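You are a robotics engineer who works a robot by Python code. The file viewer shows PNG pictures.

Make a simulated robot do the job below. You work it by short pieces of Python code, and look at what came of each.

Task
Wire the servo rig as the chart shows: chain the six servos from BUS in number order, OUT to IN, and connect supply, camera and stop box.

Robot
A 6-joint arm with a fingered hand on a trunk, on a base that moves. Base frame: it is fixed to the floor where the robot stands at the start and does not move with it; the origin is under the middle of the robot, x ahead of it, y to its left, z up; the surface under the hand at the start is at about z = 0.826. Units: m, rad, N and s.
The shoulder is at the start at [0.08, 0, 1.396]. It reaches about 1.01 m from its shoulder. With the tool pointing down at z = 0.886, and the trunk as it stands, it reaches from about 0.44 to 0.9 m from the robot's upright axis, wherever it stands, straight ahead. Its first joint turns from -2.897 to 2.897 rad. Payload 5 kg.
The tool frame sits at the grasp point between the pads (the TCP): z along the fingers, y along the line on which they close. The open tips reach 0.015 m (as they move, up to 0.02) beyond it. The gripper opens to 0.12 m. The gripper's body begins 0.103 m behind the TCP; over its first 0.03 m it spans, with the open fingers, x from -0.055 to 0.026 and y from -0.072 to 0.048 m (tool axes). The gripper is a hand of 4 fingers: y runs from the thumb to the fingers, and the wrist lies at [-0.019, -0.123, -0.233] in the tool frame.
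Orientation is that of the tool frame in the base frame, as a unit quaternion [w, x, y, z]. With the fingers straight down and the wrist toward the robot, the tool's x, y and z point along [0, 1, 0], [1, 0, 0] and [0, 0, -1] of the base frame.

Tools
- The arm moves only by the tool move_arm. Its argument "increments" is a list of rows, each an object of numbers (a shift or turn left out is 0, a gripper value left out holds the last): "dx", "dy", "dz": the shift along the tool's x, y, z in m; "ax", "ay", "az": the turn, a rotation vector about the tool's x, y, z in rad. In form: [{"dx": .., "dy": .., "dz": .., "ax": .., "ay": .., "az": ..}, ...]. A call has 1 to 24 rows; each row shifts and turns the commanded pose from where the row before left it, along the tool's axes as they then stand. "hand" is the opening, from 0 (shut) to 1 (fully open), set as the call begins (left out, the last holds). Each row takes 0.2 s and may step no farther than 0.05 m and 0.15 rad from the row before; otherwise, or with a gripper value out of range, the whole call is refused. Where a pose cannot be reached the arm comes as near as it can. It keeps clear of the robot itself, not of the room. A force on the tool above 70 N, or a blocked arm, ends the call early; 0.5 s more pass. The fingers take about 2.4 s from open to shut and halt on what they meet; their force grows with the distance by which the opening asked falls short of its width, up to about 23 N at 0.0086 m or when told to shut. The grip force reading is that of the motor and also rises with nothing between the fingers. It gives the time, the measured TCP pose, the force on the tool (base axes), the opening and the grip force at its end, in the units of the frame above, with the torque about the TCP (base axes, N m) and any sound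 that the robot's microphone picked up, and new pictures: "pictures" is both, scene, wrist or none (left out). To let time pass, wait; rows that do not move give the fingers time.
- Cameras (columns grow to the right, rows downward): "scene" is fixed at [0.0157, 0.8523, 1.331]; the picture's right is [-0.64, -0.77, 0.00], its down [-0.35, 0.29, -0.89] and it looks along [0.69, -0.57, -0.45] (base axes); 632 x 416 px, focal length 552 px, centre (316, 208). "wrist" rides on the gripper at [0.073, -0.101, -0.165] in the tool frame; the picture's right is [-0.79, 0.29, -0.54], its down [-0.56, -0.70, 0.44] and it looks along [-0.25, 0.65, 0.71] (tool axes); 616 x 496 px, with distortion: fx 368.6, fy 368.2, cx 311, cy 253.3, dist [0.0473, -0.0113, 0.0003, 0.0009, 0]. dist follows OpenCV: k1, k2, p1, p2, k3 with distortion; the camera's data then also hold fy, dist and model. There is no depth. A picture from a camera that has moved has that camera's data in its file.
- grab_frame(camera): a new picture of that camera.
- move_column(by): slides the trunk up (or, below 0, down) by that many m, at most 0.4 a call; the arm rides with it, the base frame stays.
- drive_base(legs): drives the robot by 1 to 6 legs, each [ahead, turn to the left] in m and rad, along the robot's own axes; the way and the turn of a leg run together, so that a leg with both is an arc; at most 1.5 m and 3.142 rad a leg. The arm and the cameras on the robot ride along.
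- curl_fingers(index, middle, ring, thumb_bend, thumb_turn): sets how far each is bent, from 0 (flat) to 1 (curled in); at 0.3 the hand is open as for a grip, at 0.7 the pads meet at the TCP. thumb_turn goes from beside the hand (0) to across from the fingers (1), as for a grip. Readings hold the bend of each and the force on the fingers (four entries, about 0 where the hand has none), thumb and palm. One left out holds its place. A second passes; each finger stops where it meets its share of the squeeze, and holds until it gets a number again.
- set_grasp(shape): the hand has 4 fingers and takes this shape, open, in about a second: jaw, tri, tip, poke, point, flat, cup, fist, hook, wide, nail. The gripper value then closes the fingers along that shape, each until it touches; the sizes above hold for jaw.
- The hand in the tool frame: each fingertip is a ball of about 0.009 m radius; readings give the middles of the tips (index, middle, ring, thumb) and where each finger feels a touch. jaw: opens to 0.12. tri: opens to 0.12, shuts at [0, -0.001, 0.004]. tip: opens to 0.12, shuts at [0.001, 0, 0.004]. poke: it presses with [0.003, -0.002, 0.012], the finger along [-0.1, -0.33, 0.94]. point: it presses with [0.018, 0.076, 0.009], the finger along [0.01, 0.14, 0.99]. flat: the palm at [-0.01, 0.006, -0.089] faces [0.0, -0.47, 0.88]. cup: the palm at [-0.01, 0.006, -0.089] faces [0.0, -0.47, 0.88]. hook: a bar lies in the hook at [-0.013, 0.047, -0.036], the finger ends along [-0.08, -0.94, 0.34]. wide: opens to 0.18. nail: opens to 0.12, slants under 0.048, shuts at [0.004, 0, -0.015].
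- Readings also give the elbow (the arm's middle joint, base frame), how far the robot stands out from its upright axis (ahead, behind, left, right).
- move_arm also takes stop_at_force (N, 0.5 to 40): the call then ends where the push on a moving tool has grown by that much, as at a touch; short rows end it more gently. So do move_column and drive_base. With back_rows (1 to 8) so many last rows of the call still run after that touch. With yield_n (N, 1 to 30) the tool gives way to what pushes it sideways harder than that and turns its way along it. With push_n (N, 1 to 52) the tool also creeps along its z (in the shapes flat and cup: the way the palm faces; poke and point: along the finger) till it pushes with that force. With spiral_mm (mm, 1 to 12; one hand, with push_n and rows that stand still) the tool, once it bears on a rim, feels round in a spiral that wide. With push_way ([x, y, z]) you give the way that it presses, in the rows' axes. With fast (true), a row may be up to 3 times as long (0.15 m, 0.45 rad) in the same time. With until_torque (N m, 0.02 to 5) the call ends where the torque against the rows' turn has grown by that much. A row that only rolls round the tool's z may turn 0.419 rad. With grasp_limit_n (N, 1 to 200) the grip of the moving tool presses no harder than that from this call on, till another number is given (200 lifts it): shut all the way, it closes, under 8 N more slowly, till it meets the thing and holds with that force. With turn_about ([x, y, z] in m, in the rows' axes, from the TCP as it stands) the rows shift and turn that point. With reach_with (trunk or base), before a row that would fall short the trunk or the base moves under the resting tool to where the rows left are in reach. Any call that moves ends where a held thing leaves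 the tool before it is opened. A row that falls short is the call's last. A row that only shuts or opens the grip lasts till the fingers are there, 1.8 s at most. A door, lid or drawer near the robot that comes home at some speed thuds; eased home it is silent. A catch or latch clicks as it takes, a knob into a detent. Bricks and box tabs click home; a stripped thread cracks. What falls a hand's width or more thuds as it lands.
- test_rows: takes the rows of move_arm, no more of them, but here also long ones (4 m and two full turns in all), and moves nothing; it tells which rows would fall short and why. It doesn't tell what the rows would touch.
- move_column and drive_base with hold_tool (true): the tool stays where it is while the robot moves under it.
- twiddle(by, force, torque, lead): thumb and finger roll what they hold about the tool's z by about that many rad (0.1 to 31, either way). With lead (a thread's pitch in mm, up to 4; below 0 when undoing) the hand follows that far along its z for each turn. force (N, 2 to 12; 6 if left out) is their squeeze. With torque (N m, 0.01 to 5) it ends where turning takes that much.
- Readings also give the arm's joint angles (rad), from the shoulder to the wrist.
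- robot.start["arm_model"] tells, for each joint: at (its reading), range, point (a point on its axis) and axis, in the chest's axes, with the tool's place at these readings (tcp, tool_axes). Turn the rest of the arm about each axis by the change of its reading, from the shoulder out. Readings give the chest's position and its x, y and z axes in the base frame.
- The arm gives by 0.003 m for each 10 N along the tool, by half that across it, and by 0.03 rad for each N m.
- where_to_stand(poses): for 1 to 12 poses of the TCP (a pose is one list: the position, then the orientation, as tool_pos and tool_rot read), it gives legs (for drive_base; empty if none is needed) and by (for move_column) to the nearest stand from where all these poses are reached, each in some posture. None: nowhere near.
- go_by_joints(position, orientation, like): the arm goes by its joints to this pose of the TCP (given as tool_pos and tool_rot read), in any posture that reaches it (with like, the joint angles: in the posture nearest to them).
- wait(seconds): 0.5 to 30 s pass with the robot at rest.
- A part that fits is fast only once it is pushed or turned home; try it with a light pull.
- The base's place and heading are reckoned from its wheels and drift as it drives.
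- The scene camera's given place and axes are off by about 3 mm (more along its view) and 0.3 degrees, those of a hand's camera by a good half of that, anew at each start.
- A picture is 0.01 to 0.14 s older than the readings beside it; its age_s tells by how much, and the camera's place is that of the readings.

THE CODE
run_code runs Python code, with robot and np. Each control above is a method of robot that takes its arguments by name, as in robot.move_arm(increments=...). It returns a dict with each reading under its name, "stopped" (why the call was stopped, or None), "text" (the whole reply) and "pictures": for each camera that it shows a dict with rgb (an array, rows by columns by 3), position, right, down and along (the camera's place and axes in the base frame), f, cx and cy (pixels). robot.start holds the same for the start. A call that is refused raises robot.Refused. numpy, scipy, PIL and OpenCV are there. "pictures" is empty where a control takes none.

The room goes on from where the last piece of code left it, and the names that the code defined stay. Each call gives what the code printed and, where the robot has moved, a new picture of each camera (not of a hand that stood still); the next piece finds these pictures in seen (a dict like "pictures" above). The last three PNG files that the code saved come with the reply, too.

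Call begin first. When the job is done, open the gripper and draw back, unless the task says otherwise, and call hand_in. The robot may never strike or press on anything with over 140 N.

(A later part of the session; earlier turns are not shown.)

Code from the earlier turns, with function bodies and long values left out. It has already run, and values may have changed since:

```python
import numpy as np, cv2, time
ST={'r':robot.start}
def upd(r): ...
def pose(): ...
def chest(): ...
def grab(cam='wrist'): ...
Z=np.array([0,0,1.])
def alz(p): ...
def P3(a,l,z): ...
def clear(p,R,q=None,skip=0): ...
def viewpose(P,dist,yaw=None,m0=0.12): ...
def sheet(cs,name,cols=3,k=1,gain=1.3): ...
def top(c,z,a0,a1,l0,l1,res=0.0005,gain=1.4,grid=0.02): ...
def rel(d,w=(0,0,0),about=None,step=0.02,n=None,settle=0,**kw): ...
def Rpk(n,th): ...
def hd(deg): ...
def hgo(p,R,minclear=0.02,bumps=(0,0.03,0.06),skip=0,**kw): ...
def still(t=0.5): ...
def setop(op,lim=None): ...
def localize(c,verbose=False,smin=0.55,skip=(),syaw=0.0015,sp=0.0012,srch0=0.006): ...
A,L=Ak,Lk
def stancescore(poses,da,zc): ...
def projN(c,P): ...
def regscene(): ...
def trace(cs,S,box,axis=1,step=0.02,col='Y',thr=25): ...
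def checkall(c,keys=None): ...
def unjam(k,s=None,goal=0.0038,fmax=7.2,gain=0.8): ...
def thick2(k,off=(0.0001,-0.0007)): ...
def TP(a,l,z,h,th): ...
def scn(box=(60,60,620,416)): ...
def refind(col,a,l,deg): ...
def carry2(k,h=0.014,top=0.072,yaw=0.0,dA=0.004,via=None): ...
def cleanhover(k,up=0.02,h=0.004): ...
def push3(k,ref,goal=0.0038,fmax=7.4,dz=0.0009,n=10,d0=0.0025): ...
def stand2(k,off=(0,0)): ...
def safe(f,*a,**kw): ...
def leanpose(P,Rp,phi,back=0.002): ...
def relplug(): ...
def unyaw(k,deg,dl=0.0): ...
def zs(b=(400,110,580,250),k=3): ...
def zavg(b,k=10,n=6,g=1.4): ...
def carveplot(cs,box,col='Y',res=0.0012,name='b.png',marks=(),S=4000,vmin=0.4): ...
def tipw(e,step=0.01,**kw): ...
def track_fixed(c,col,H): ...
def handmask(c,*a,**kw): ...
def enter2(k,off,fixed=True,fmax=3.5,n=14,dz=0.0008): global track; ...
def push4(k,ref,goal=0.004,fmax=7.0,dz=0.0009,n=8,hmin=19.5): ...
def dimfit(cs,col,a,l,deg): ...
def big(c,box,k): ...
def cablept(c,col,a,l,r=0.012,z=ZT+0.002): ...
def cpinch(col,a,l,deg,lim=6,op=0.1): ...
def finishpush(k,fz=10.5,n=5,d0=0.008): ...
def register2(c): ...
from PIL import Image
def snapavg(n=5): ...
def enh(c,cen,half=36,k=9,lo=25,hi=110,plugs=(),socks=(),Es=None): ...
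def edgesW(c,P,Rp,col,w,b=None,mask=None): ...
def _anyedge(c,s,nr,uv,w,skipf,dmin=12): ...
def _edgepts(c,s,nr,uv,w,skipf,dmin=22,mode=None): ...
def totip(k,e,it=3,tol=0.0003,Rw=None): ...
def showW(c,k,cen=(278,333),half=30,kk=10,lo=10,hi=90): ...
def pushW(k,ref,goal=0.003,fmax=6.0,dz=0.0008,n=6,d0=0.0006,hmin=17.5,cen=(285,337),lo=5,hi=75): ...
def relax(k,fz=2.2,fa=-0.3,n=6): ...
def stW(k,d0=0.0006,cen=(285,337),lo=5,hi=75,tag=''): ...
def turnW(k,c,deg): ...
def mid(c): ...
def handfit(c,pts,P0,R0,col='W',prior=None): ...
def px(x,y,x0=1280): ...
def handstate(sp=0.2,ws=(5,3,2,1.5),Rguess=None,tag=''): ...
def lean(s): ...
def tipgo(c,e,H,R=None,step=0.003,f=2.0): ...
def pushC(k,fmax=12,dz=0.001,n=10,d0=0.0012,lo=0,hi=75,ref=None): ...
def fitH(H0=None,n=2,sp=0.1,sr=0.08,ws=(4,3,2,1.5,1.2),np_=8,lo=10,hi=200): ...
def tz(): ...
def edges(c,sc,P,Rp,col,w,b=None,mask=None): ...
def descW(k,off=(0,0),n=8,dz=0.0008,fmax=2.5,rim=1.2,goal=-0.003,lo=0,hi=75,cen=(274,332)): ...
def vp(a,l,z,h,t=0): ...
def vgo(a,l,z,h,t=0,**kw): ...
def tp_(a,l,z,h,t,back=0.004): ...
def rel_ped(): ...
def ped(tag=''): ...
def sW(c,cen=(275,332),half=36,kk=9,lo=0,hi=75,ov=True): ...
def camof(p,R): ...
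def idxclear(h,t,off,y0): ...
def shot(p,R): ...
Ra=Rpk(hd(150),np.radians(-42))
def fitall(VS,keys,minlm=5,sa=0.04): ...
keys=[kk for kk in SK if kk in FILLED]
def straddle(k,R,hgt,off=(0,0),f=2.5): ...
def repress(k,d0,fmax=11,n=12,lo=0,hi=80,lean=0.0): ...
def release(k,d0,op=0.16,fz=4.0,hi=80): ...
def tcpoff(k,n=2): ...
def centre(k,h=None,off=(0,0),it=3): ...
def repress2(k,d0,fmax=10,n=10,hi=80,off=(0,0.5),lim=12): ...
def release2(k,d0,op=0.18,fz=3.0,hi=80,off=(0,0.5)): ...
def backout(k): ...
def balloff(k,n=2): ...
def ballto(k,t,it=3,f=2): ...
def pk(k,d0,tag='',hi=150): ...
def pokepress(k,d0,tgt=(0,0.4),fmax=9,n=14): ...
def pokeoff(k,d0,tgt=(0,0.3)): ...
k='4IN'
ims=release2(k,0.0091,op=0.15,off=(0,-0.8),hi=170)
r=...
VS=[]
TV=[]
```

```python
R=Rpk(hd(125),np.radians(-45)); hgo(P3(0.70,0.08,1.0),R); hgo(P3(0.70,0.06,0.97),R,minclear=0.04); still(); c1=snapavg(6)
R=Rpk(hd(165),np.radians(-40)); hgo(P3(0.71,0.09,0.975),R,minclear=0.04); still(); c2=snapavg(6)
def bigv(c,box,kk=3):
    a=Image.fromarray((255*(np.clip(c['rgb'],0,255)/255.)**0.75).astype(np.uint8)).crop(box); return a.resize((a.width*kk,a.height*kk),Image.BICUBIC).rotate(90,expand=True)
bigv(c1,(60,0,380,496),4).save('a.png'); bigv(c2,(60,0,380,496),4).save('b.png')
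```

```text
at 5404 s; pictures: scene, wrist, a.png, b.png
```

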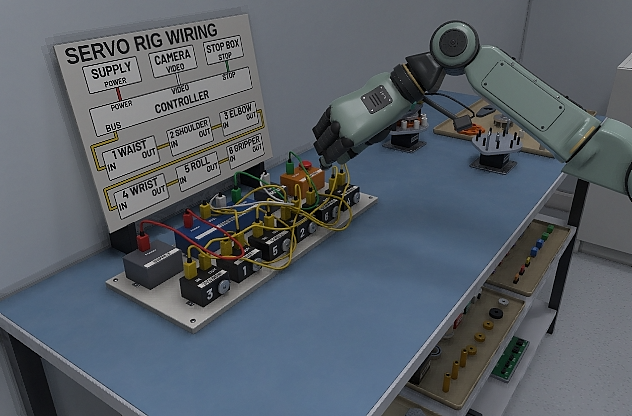

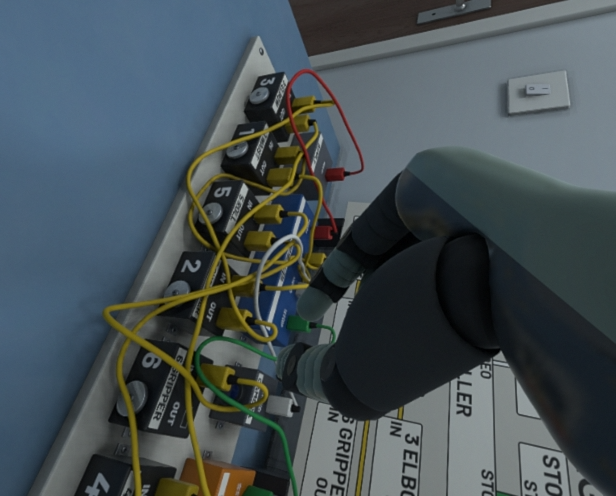

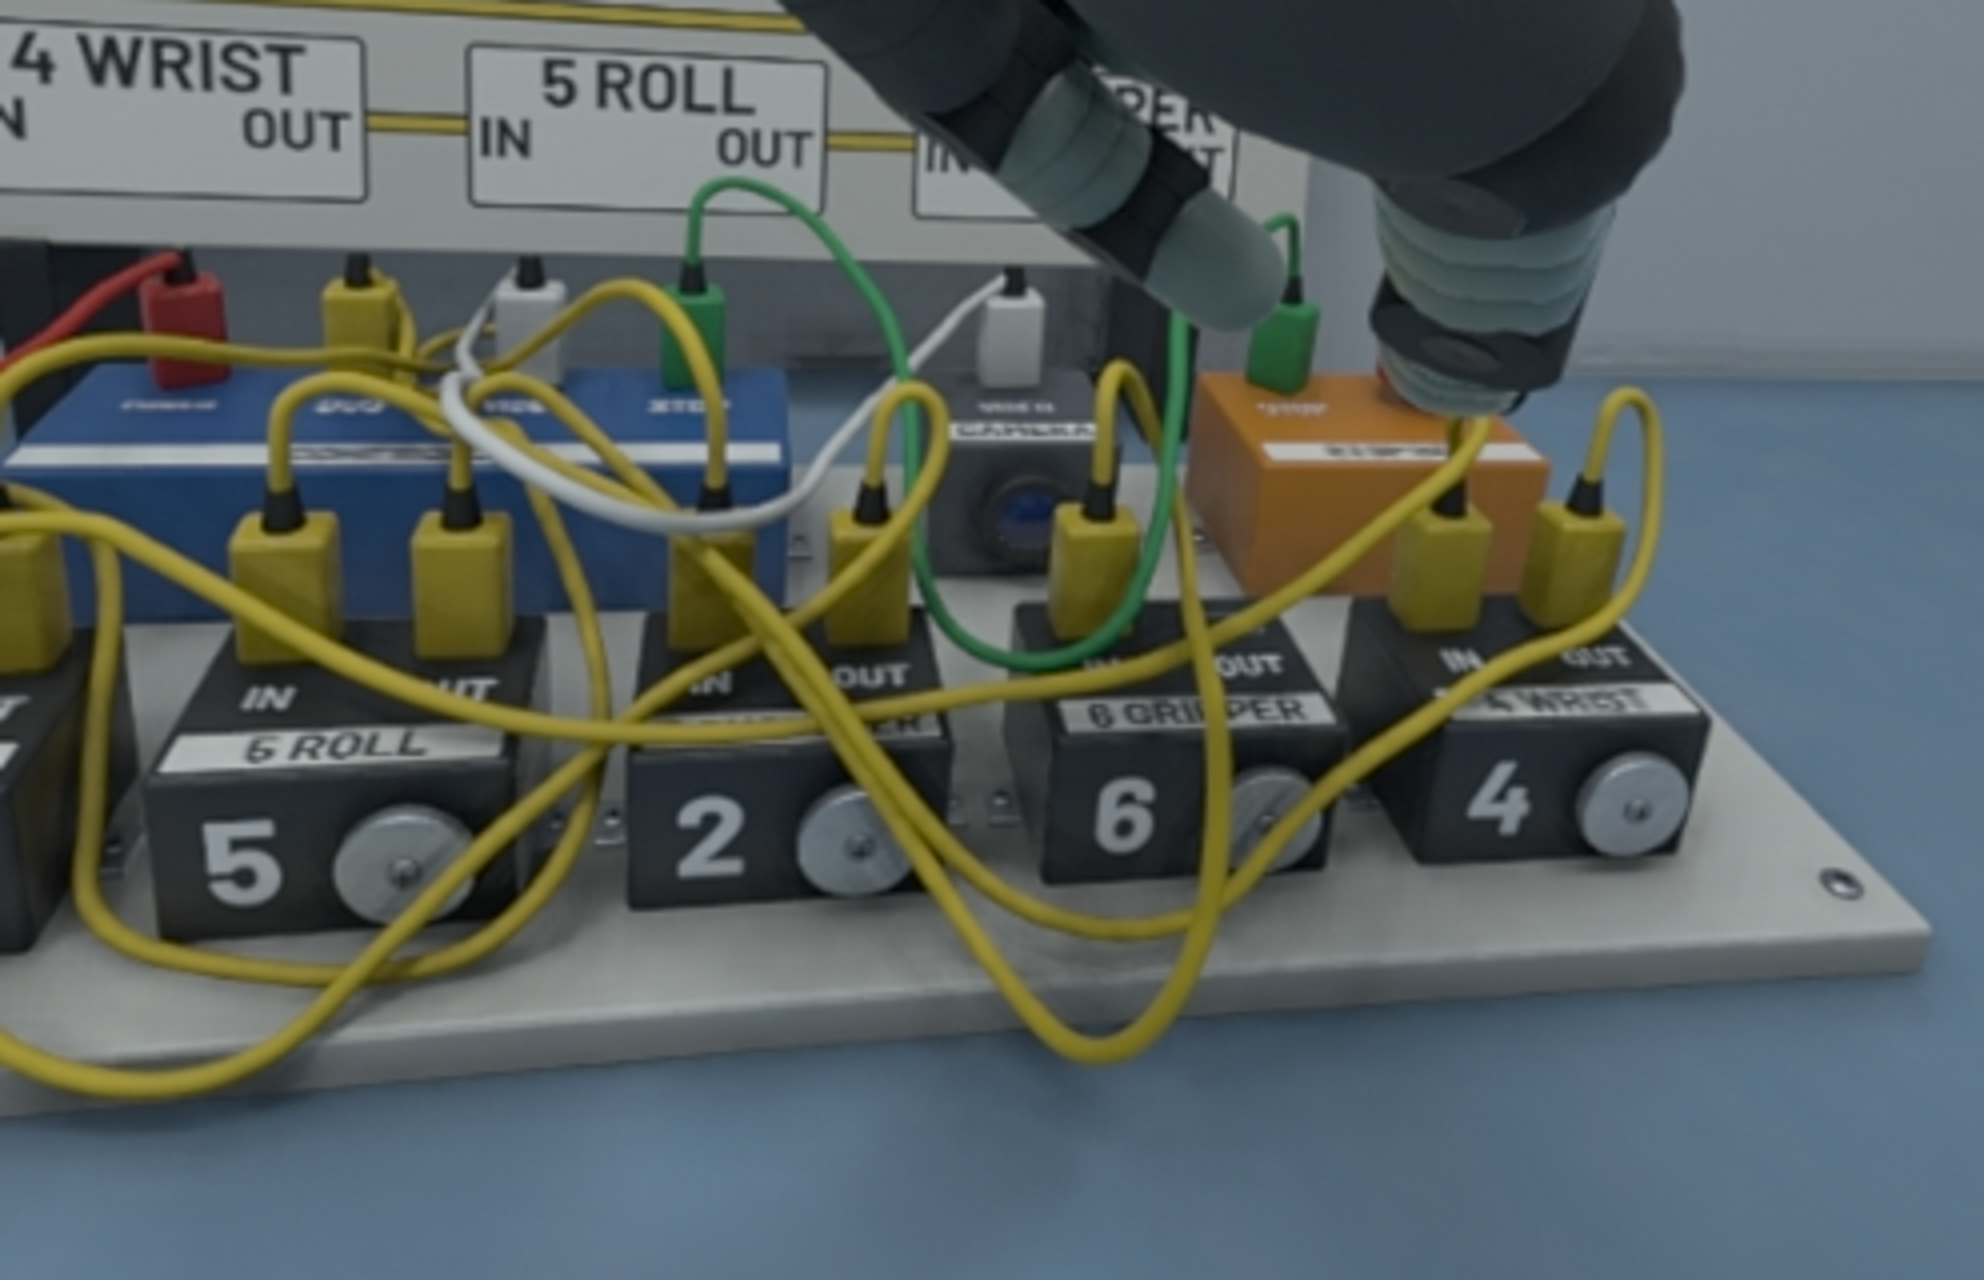

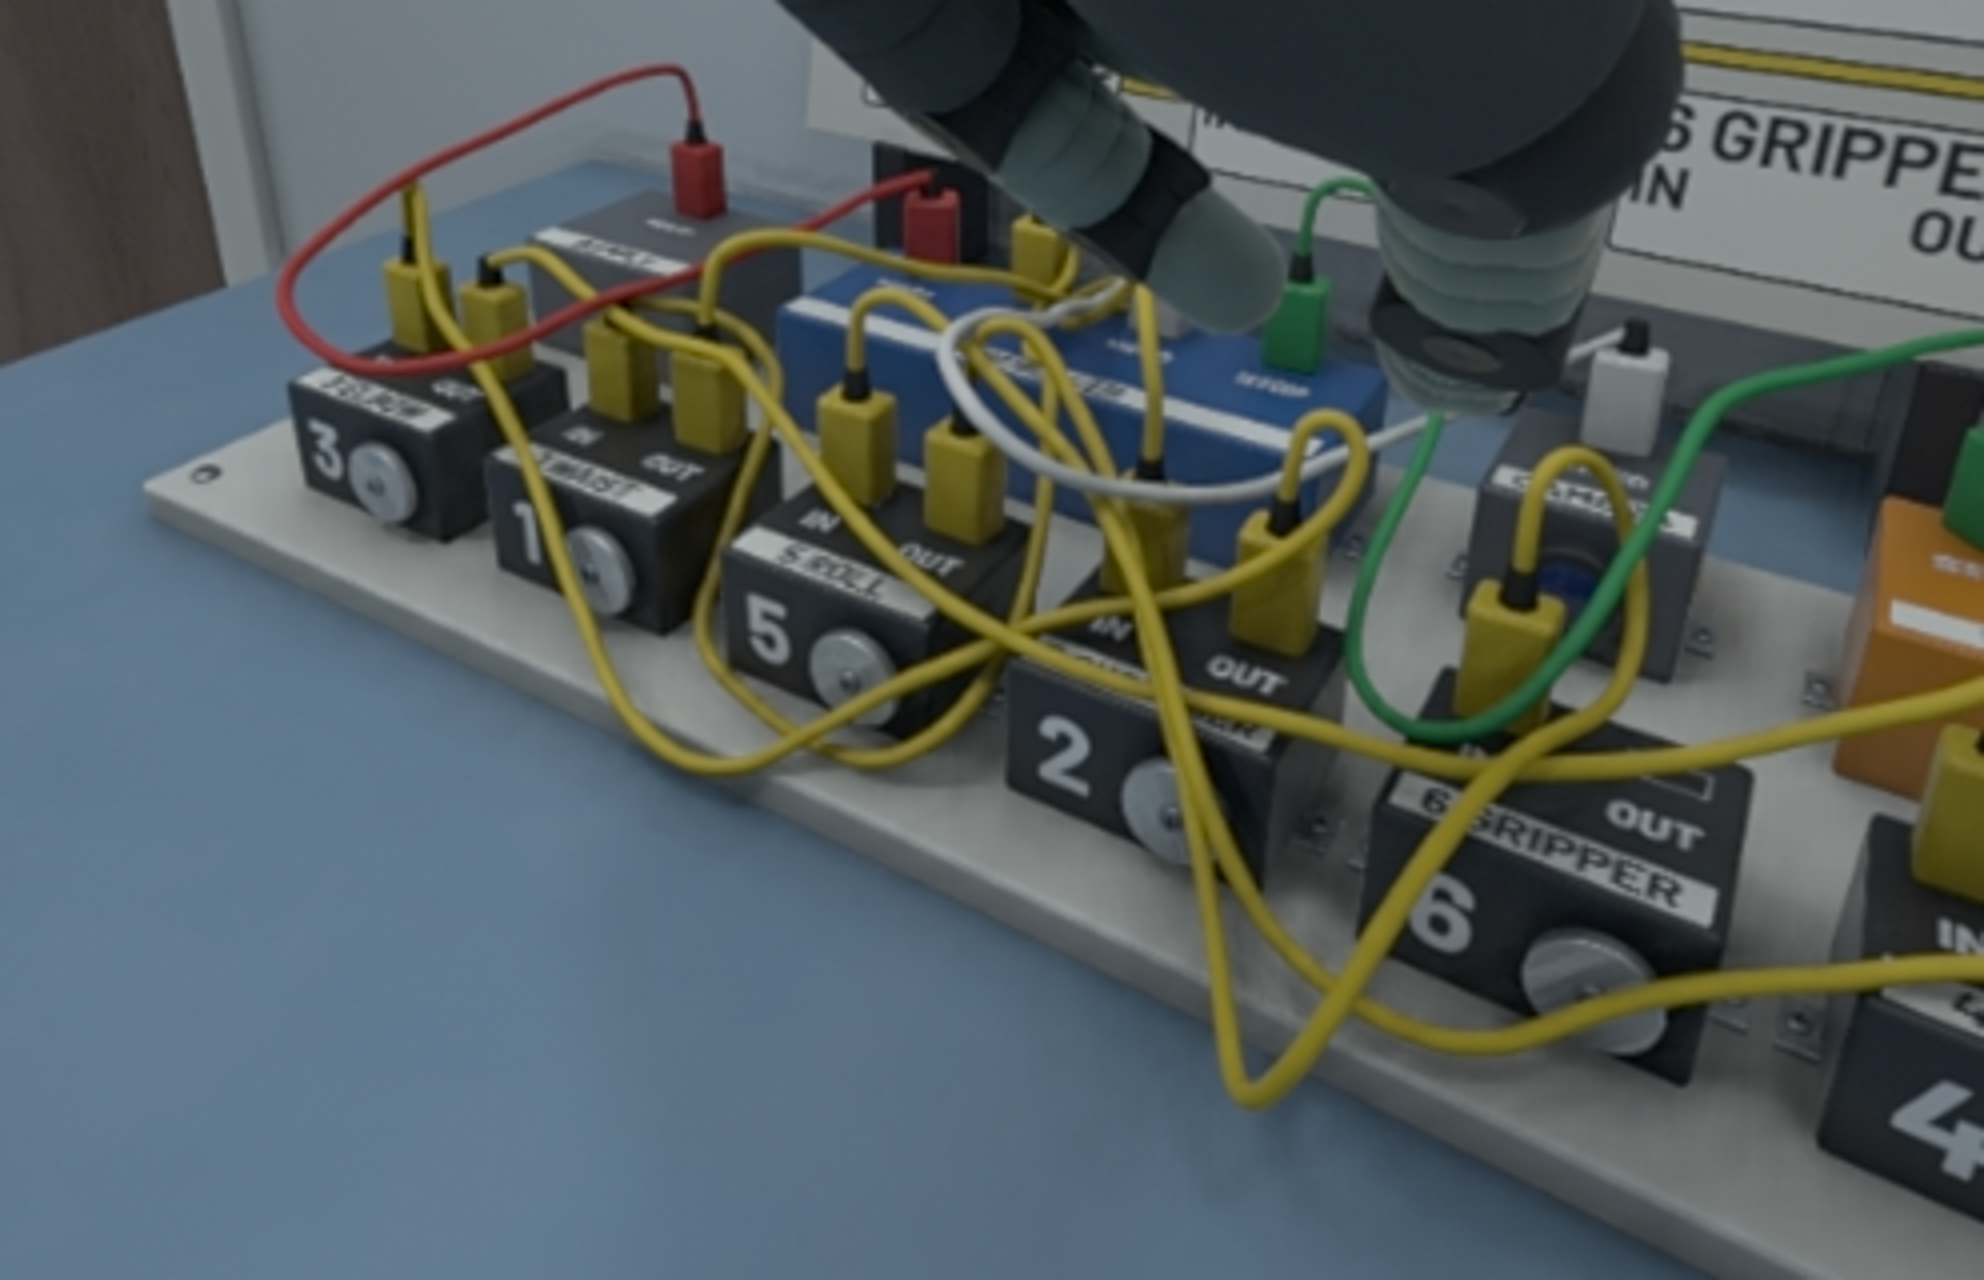

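```python
ST['heard']=[]; before=np.mean([grab('scene')['rgb'] for i in range(6)],axis=0)
R=Rpk(hd(110),np.radians(-20))
for p in (P3(0.60,0.03,1.06),P3(0.62,0.03,1.05)):
    s=stancescore([(p,R)],0,chest()[0][2]); print(s)
    if s>0.1: hgo(p,R); break
setop(1.0,200); still(1.0)
r=upd(robot.move_column(by=0.08)); still(20)
after=np.mean([grab('scene')['rgb'] for i in range(6)],axis=0)
print(ST['r']['text']); print(ST['heard'],alz(pose()[0]))
d=np.abs(after-before)[185:335,100:330].max(axis=2); print('largest change on the rig',d.max(),(d>25).sum())
Image.fromarray((255*(after/255.)**0.8).astype(np.uint8)).crop((90,130,400,340)).resize((1550,1050),Image.BICUBIC).save('a.png')
```

```text
0.2307215754223555
time: 5434.9
tool_pos: [0.5673, 0.201, 1.1394]
tool_rot: [0.154, 0.441, 0.881, -0.076]
contact_force: [-0.6, -0.2, -0.8]
mean force: [0.01, -0.02, 0.0]
moment: [0.03, 0.02, -0.01]
gripper_width: 0.1115
gripper_force: 0.0
shape: tip
bend: [0.31, 0.93, 0.95, 0.33, 0.97]
finger forces: [0.0, 0.0, 0.1, 0.0, 0.1, 0.1]
fingertips: [[-0.0004, 0.0661, 0.0035], [-0.0114, -0.0042, -0.0563], [-0.0335, -0.008, -0.0645], [0.0001, -0.0702, 0.0019]]
joint angles: [-0.129, 0.157, 0.0, 2.332, -0.14, -1.777, -0.412]
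elbow: [0.2169, 0.0778, 1.1194]
trunk travel left (down, up): [-0.793, 0.047]
robot x, y, heading: [0.0482, 0.014, 0.295]
stands out: [0.629, 0.296, 0.338, 0.338]
chest position: [0.0471, 0.0127, 1.5155]
chest axes: [[0.9564, 0.2919, 0.0], [-0.2919, 0.9564, 0.0], [0.0, 0.0, 1.0]]
[] [0.6012 0.0276 1.1394]
largest change on the rig 64.33333333333334 90
at 5436 s; pictures: scene, wrist, a.png
```

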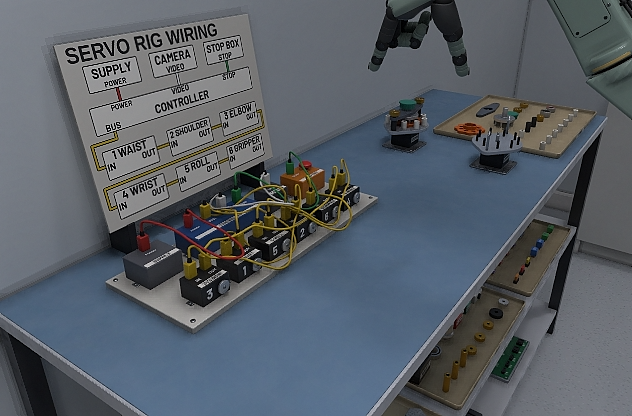

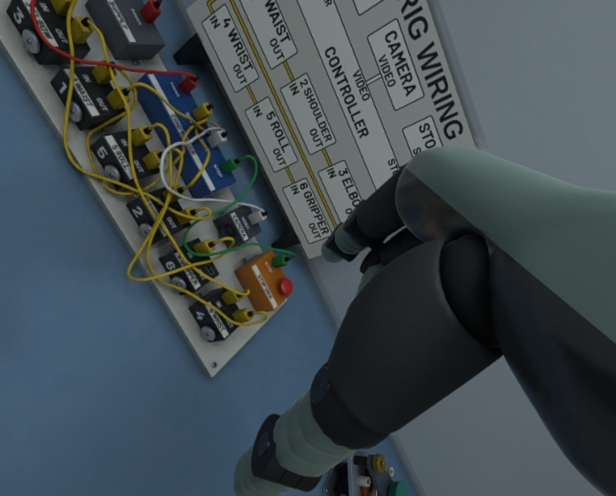

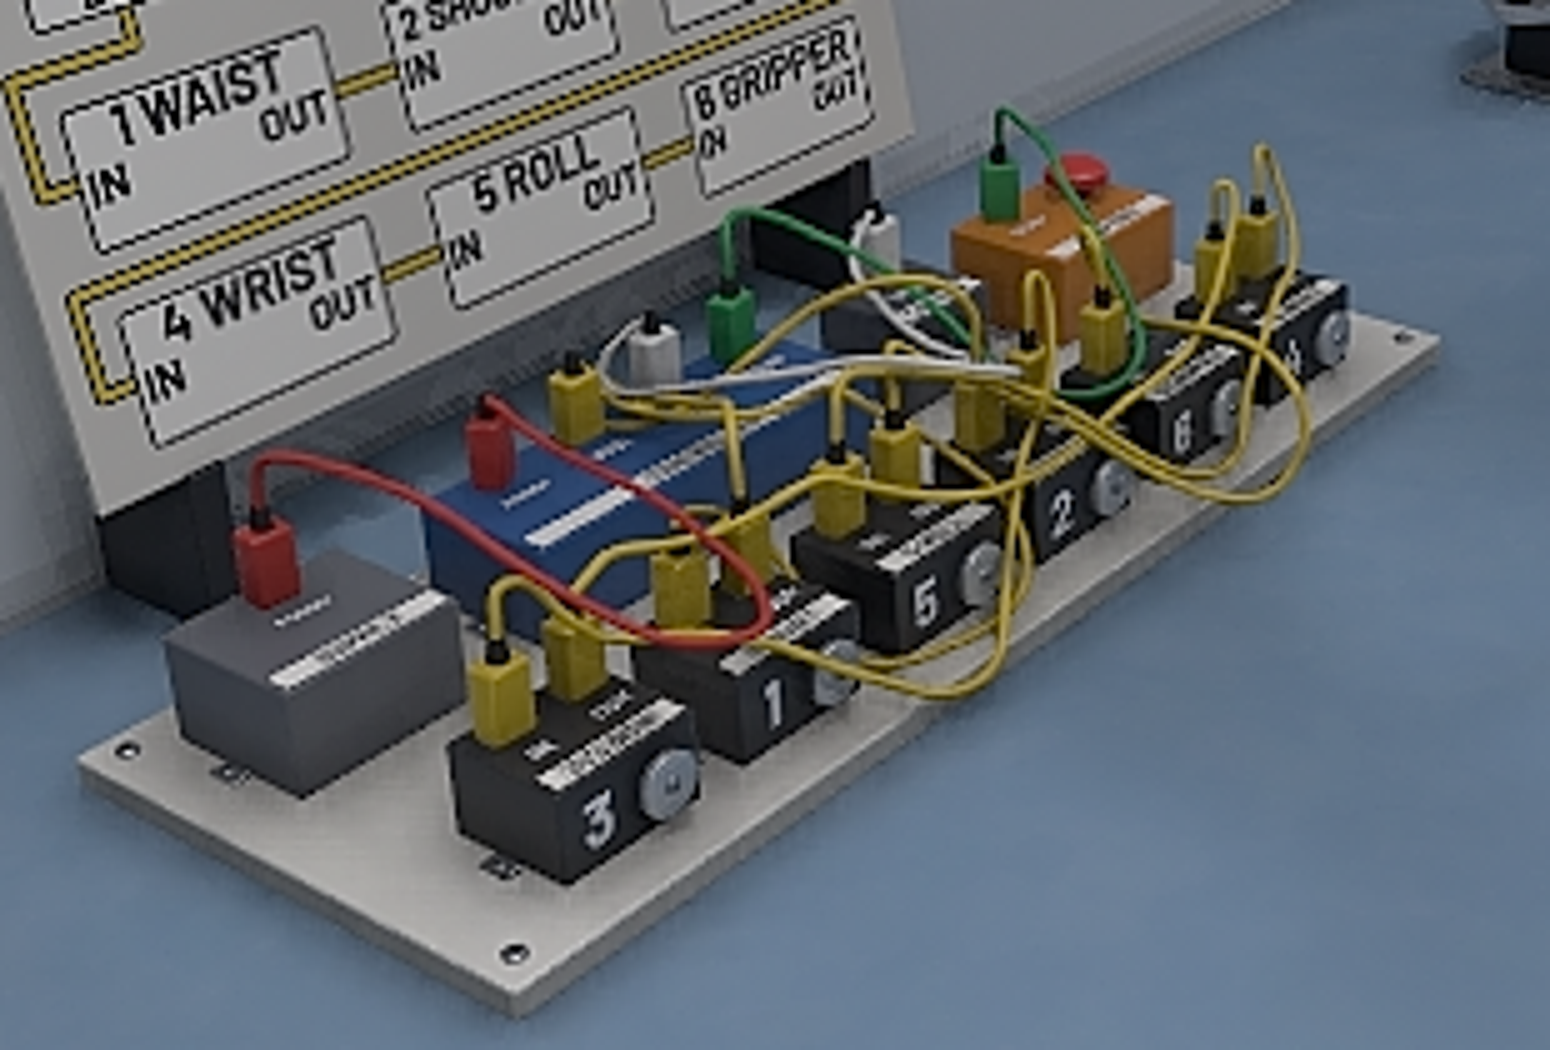

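```python
def im_(a,box,kk): 
    x=Image.fromarray(np.clip(a,0,255).astype(np.uint8)).crop(box); return x.resize((x.width*kk,x.height*kk),Image.BICUBIC)
b=(100,140,390,335)
sheet([im_(before*1.3,b,3),im_(after*1.3,b,3),im_(np.abs(after-before)*4,b,3)],'a.png',2)
st=robot.start['pictures']['scene']['rgb'].astype(float)
sheet([im_(st*1.2,(0,0,632,416),1),im_(after*1.2,(0,0,632,416),1),im_(np.abs(after-st)*3,(0,0,632,416),1)],'b.png',3)
```

```text
at 5436 s; pictures: a.png, b.png
```

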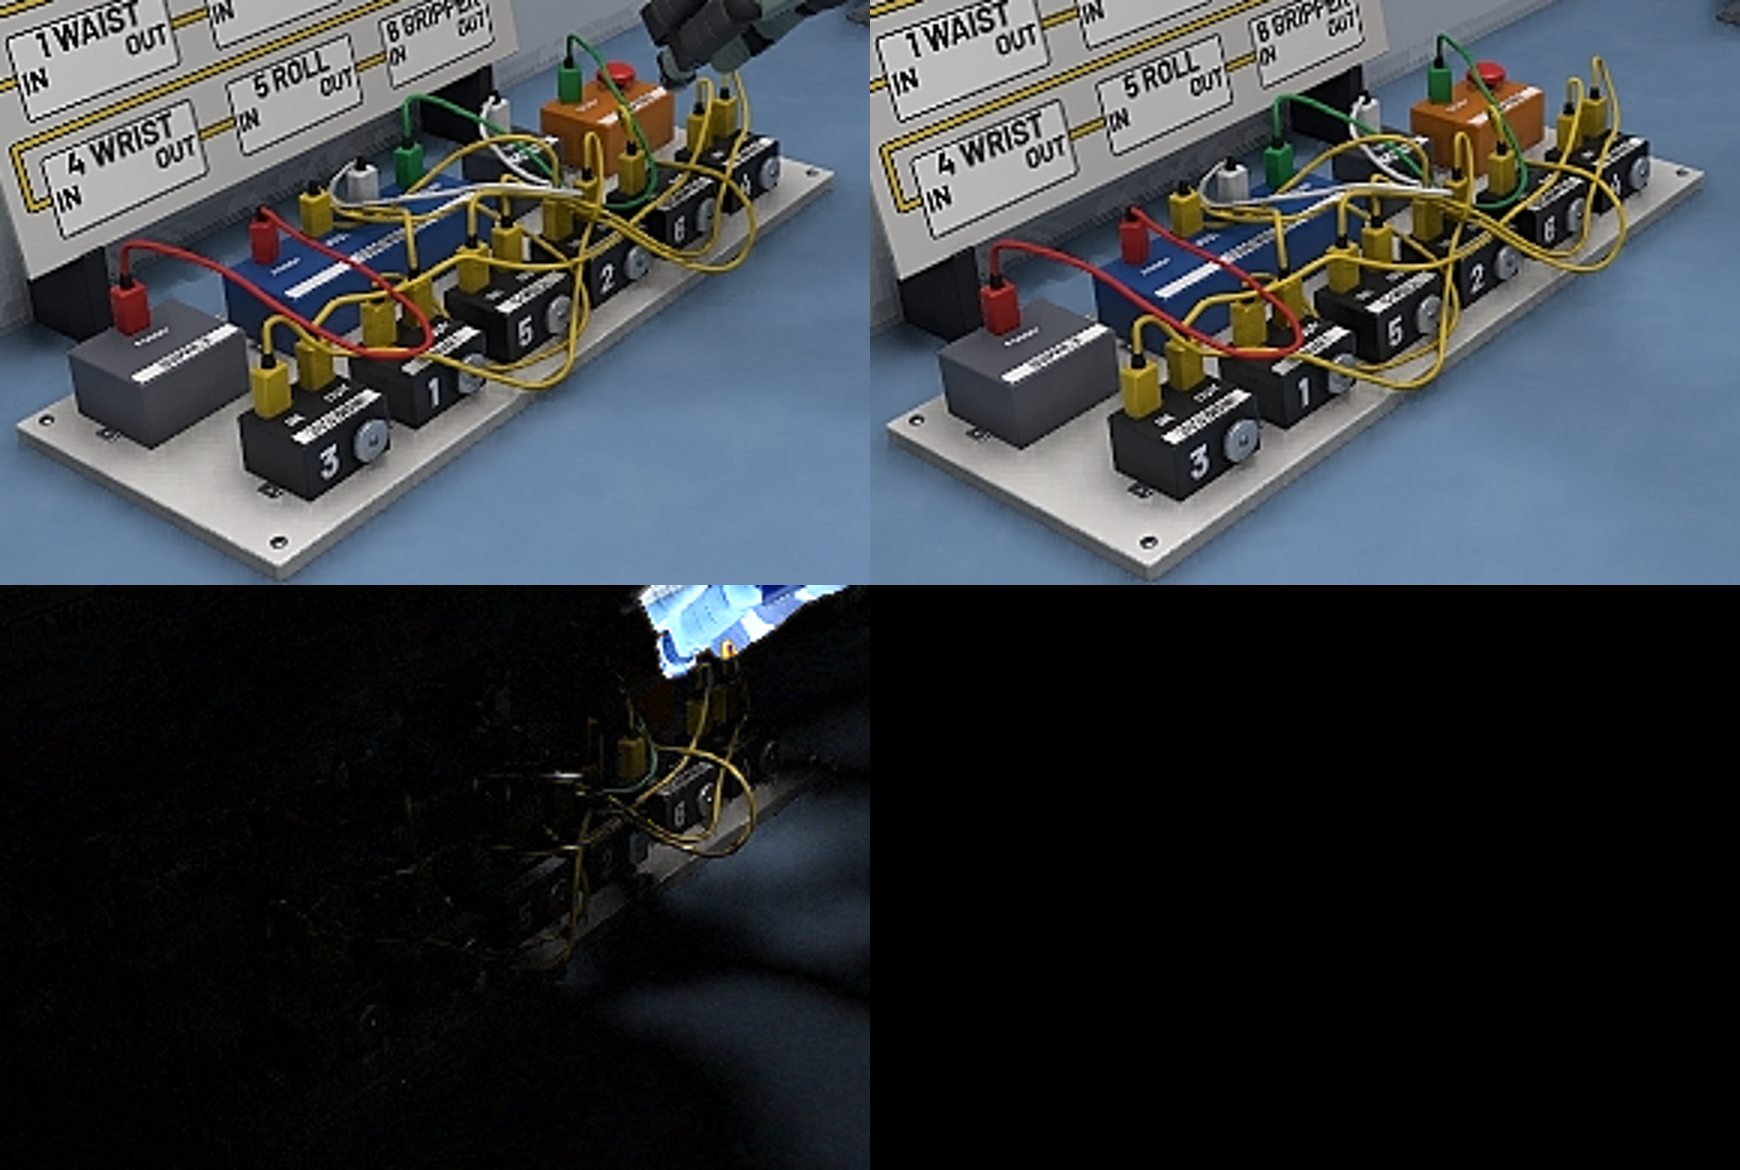

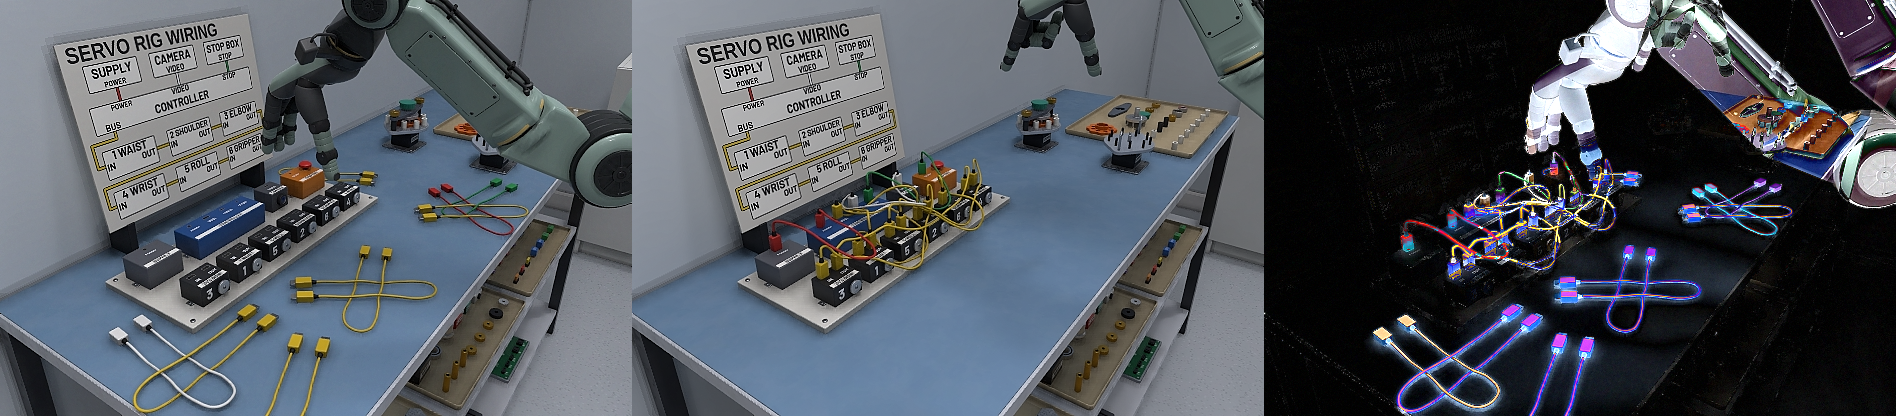

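Request:
hand_in()

```text
Handed in.
```

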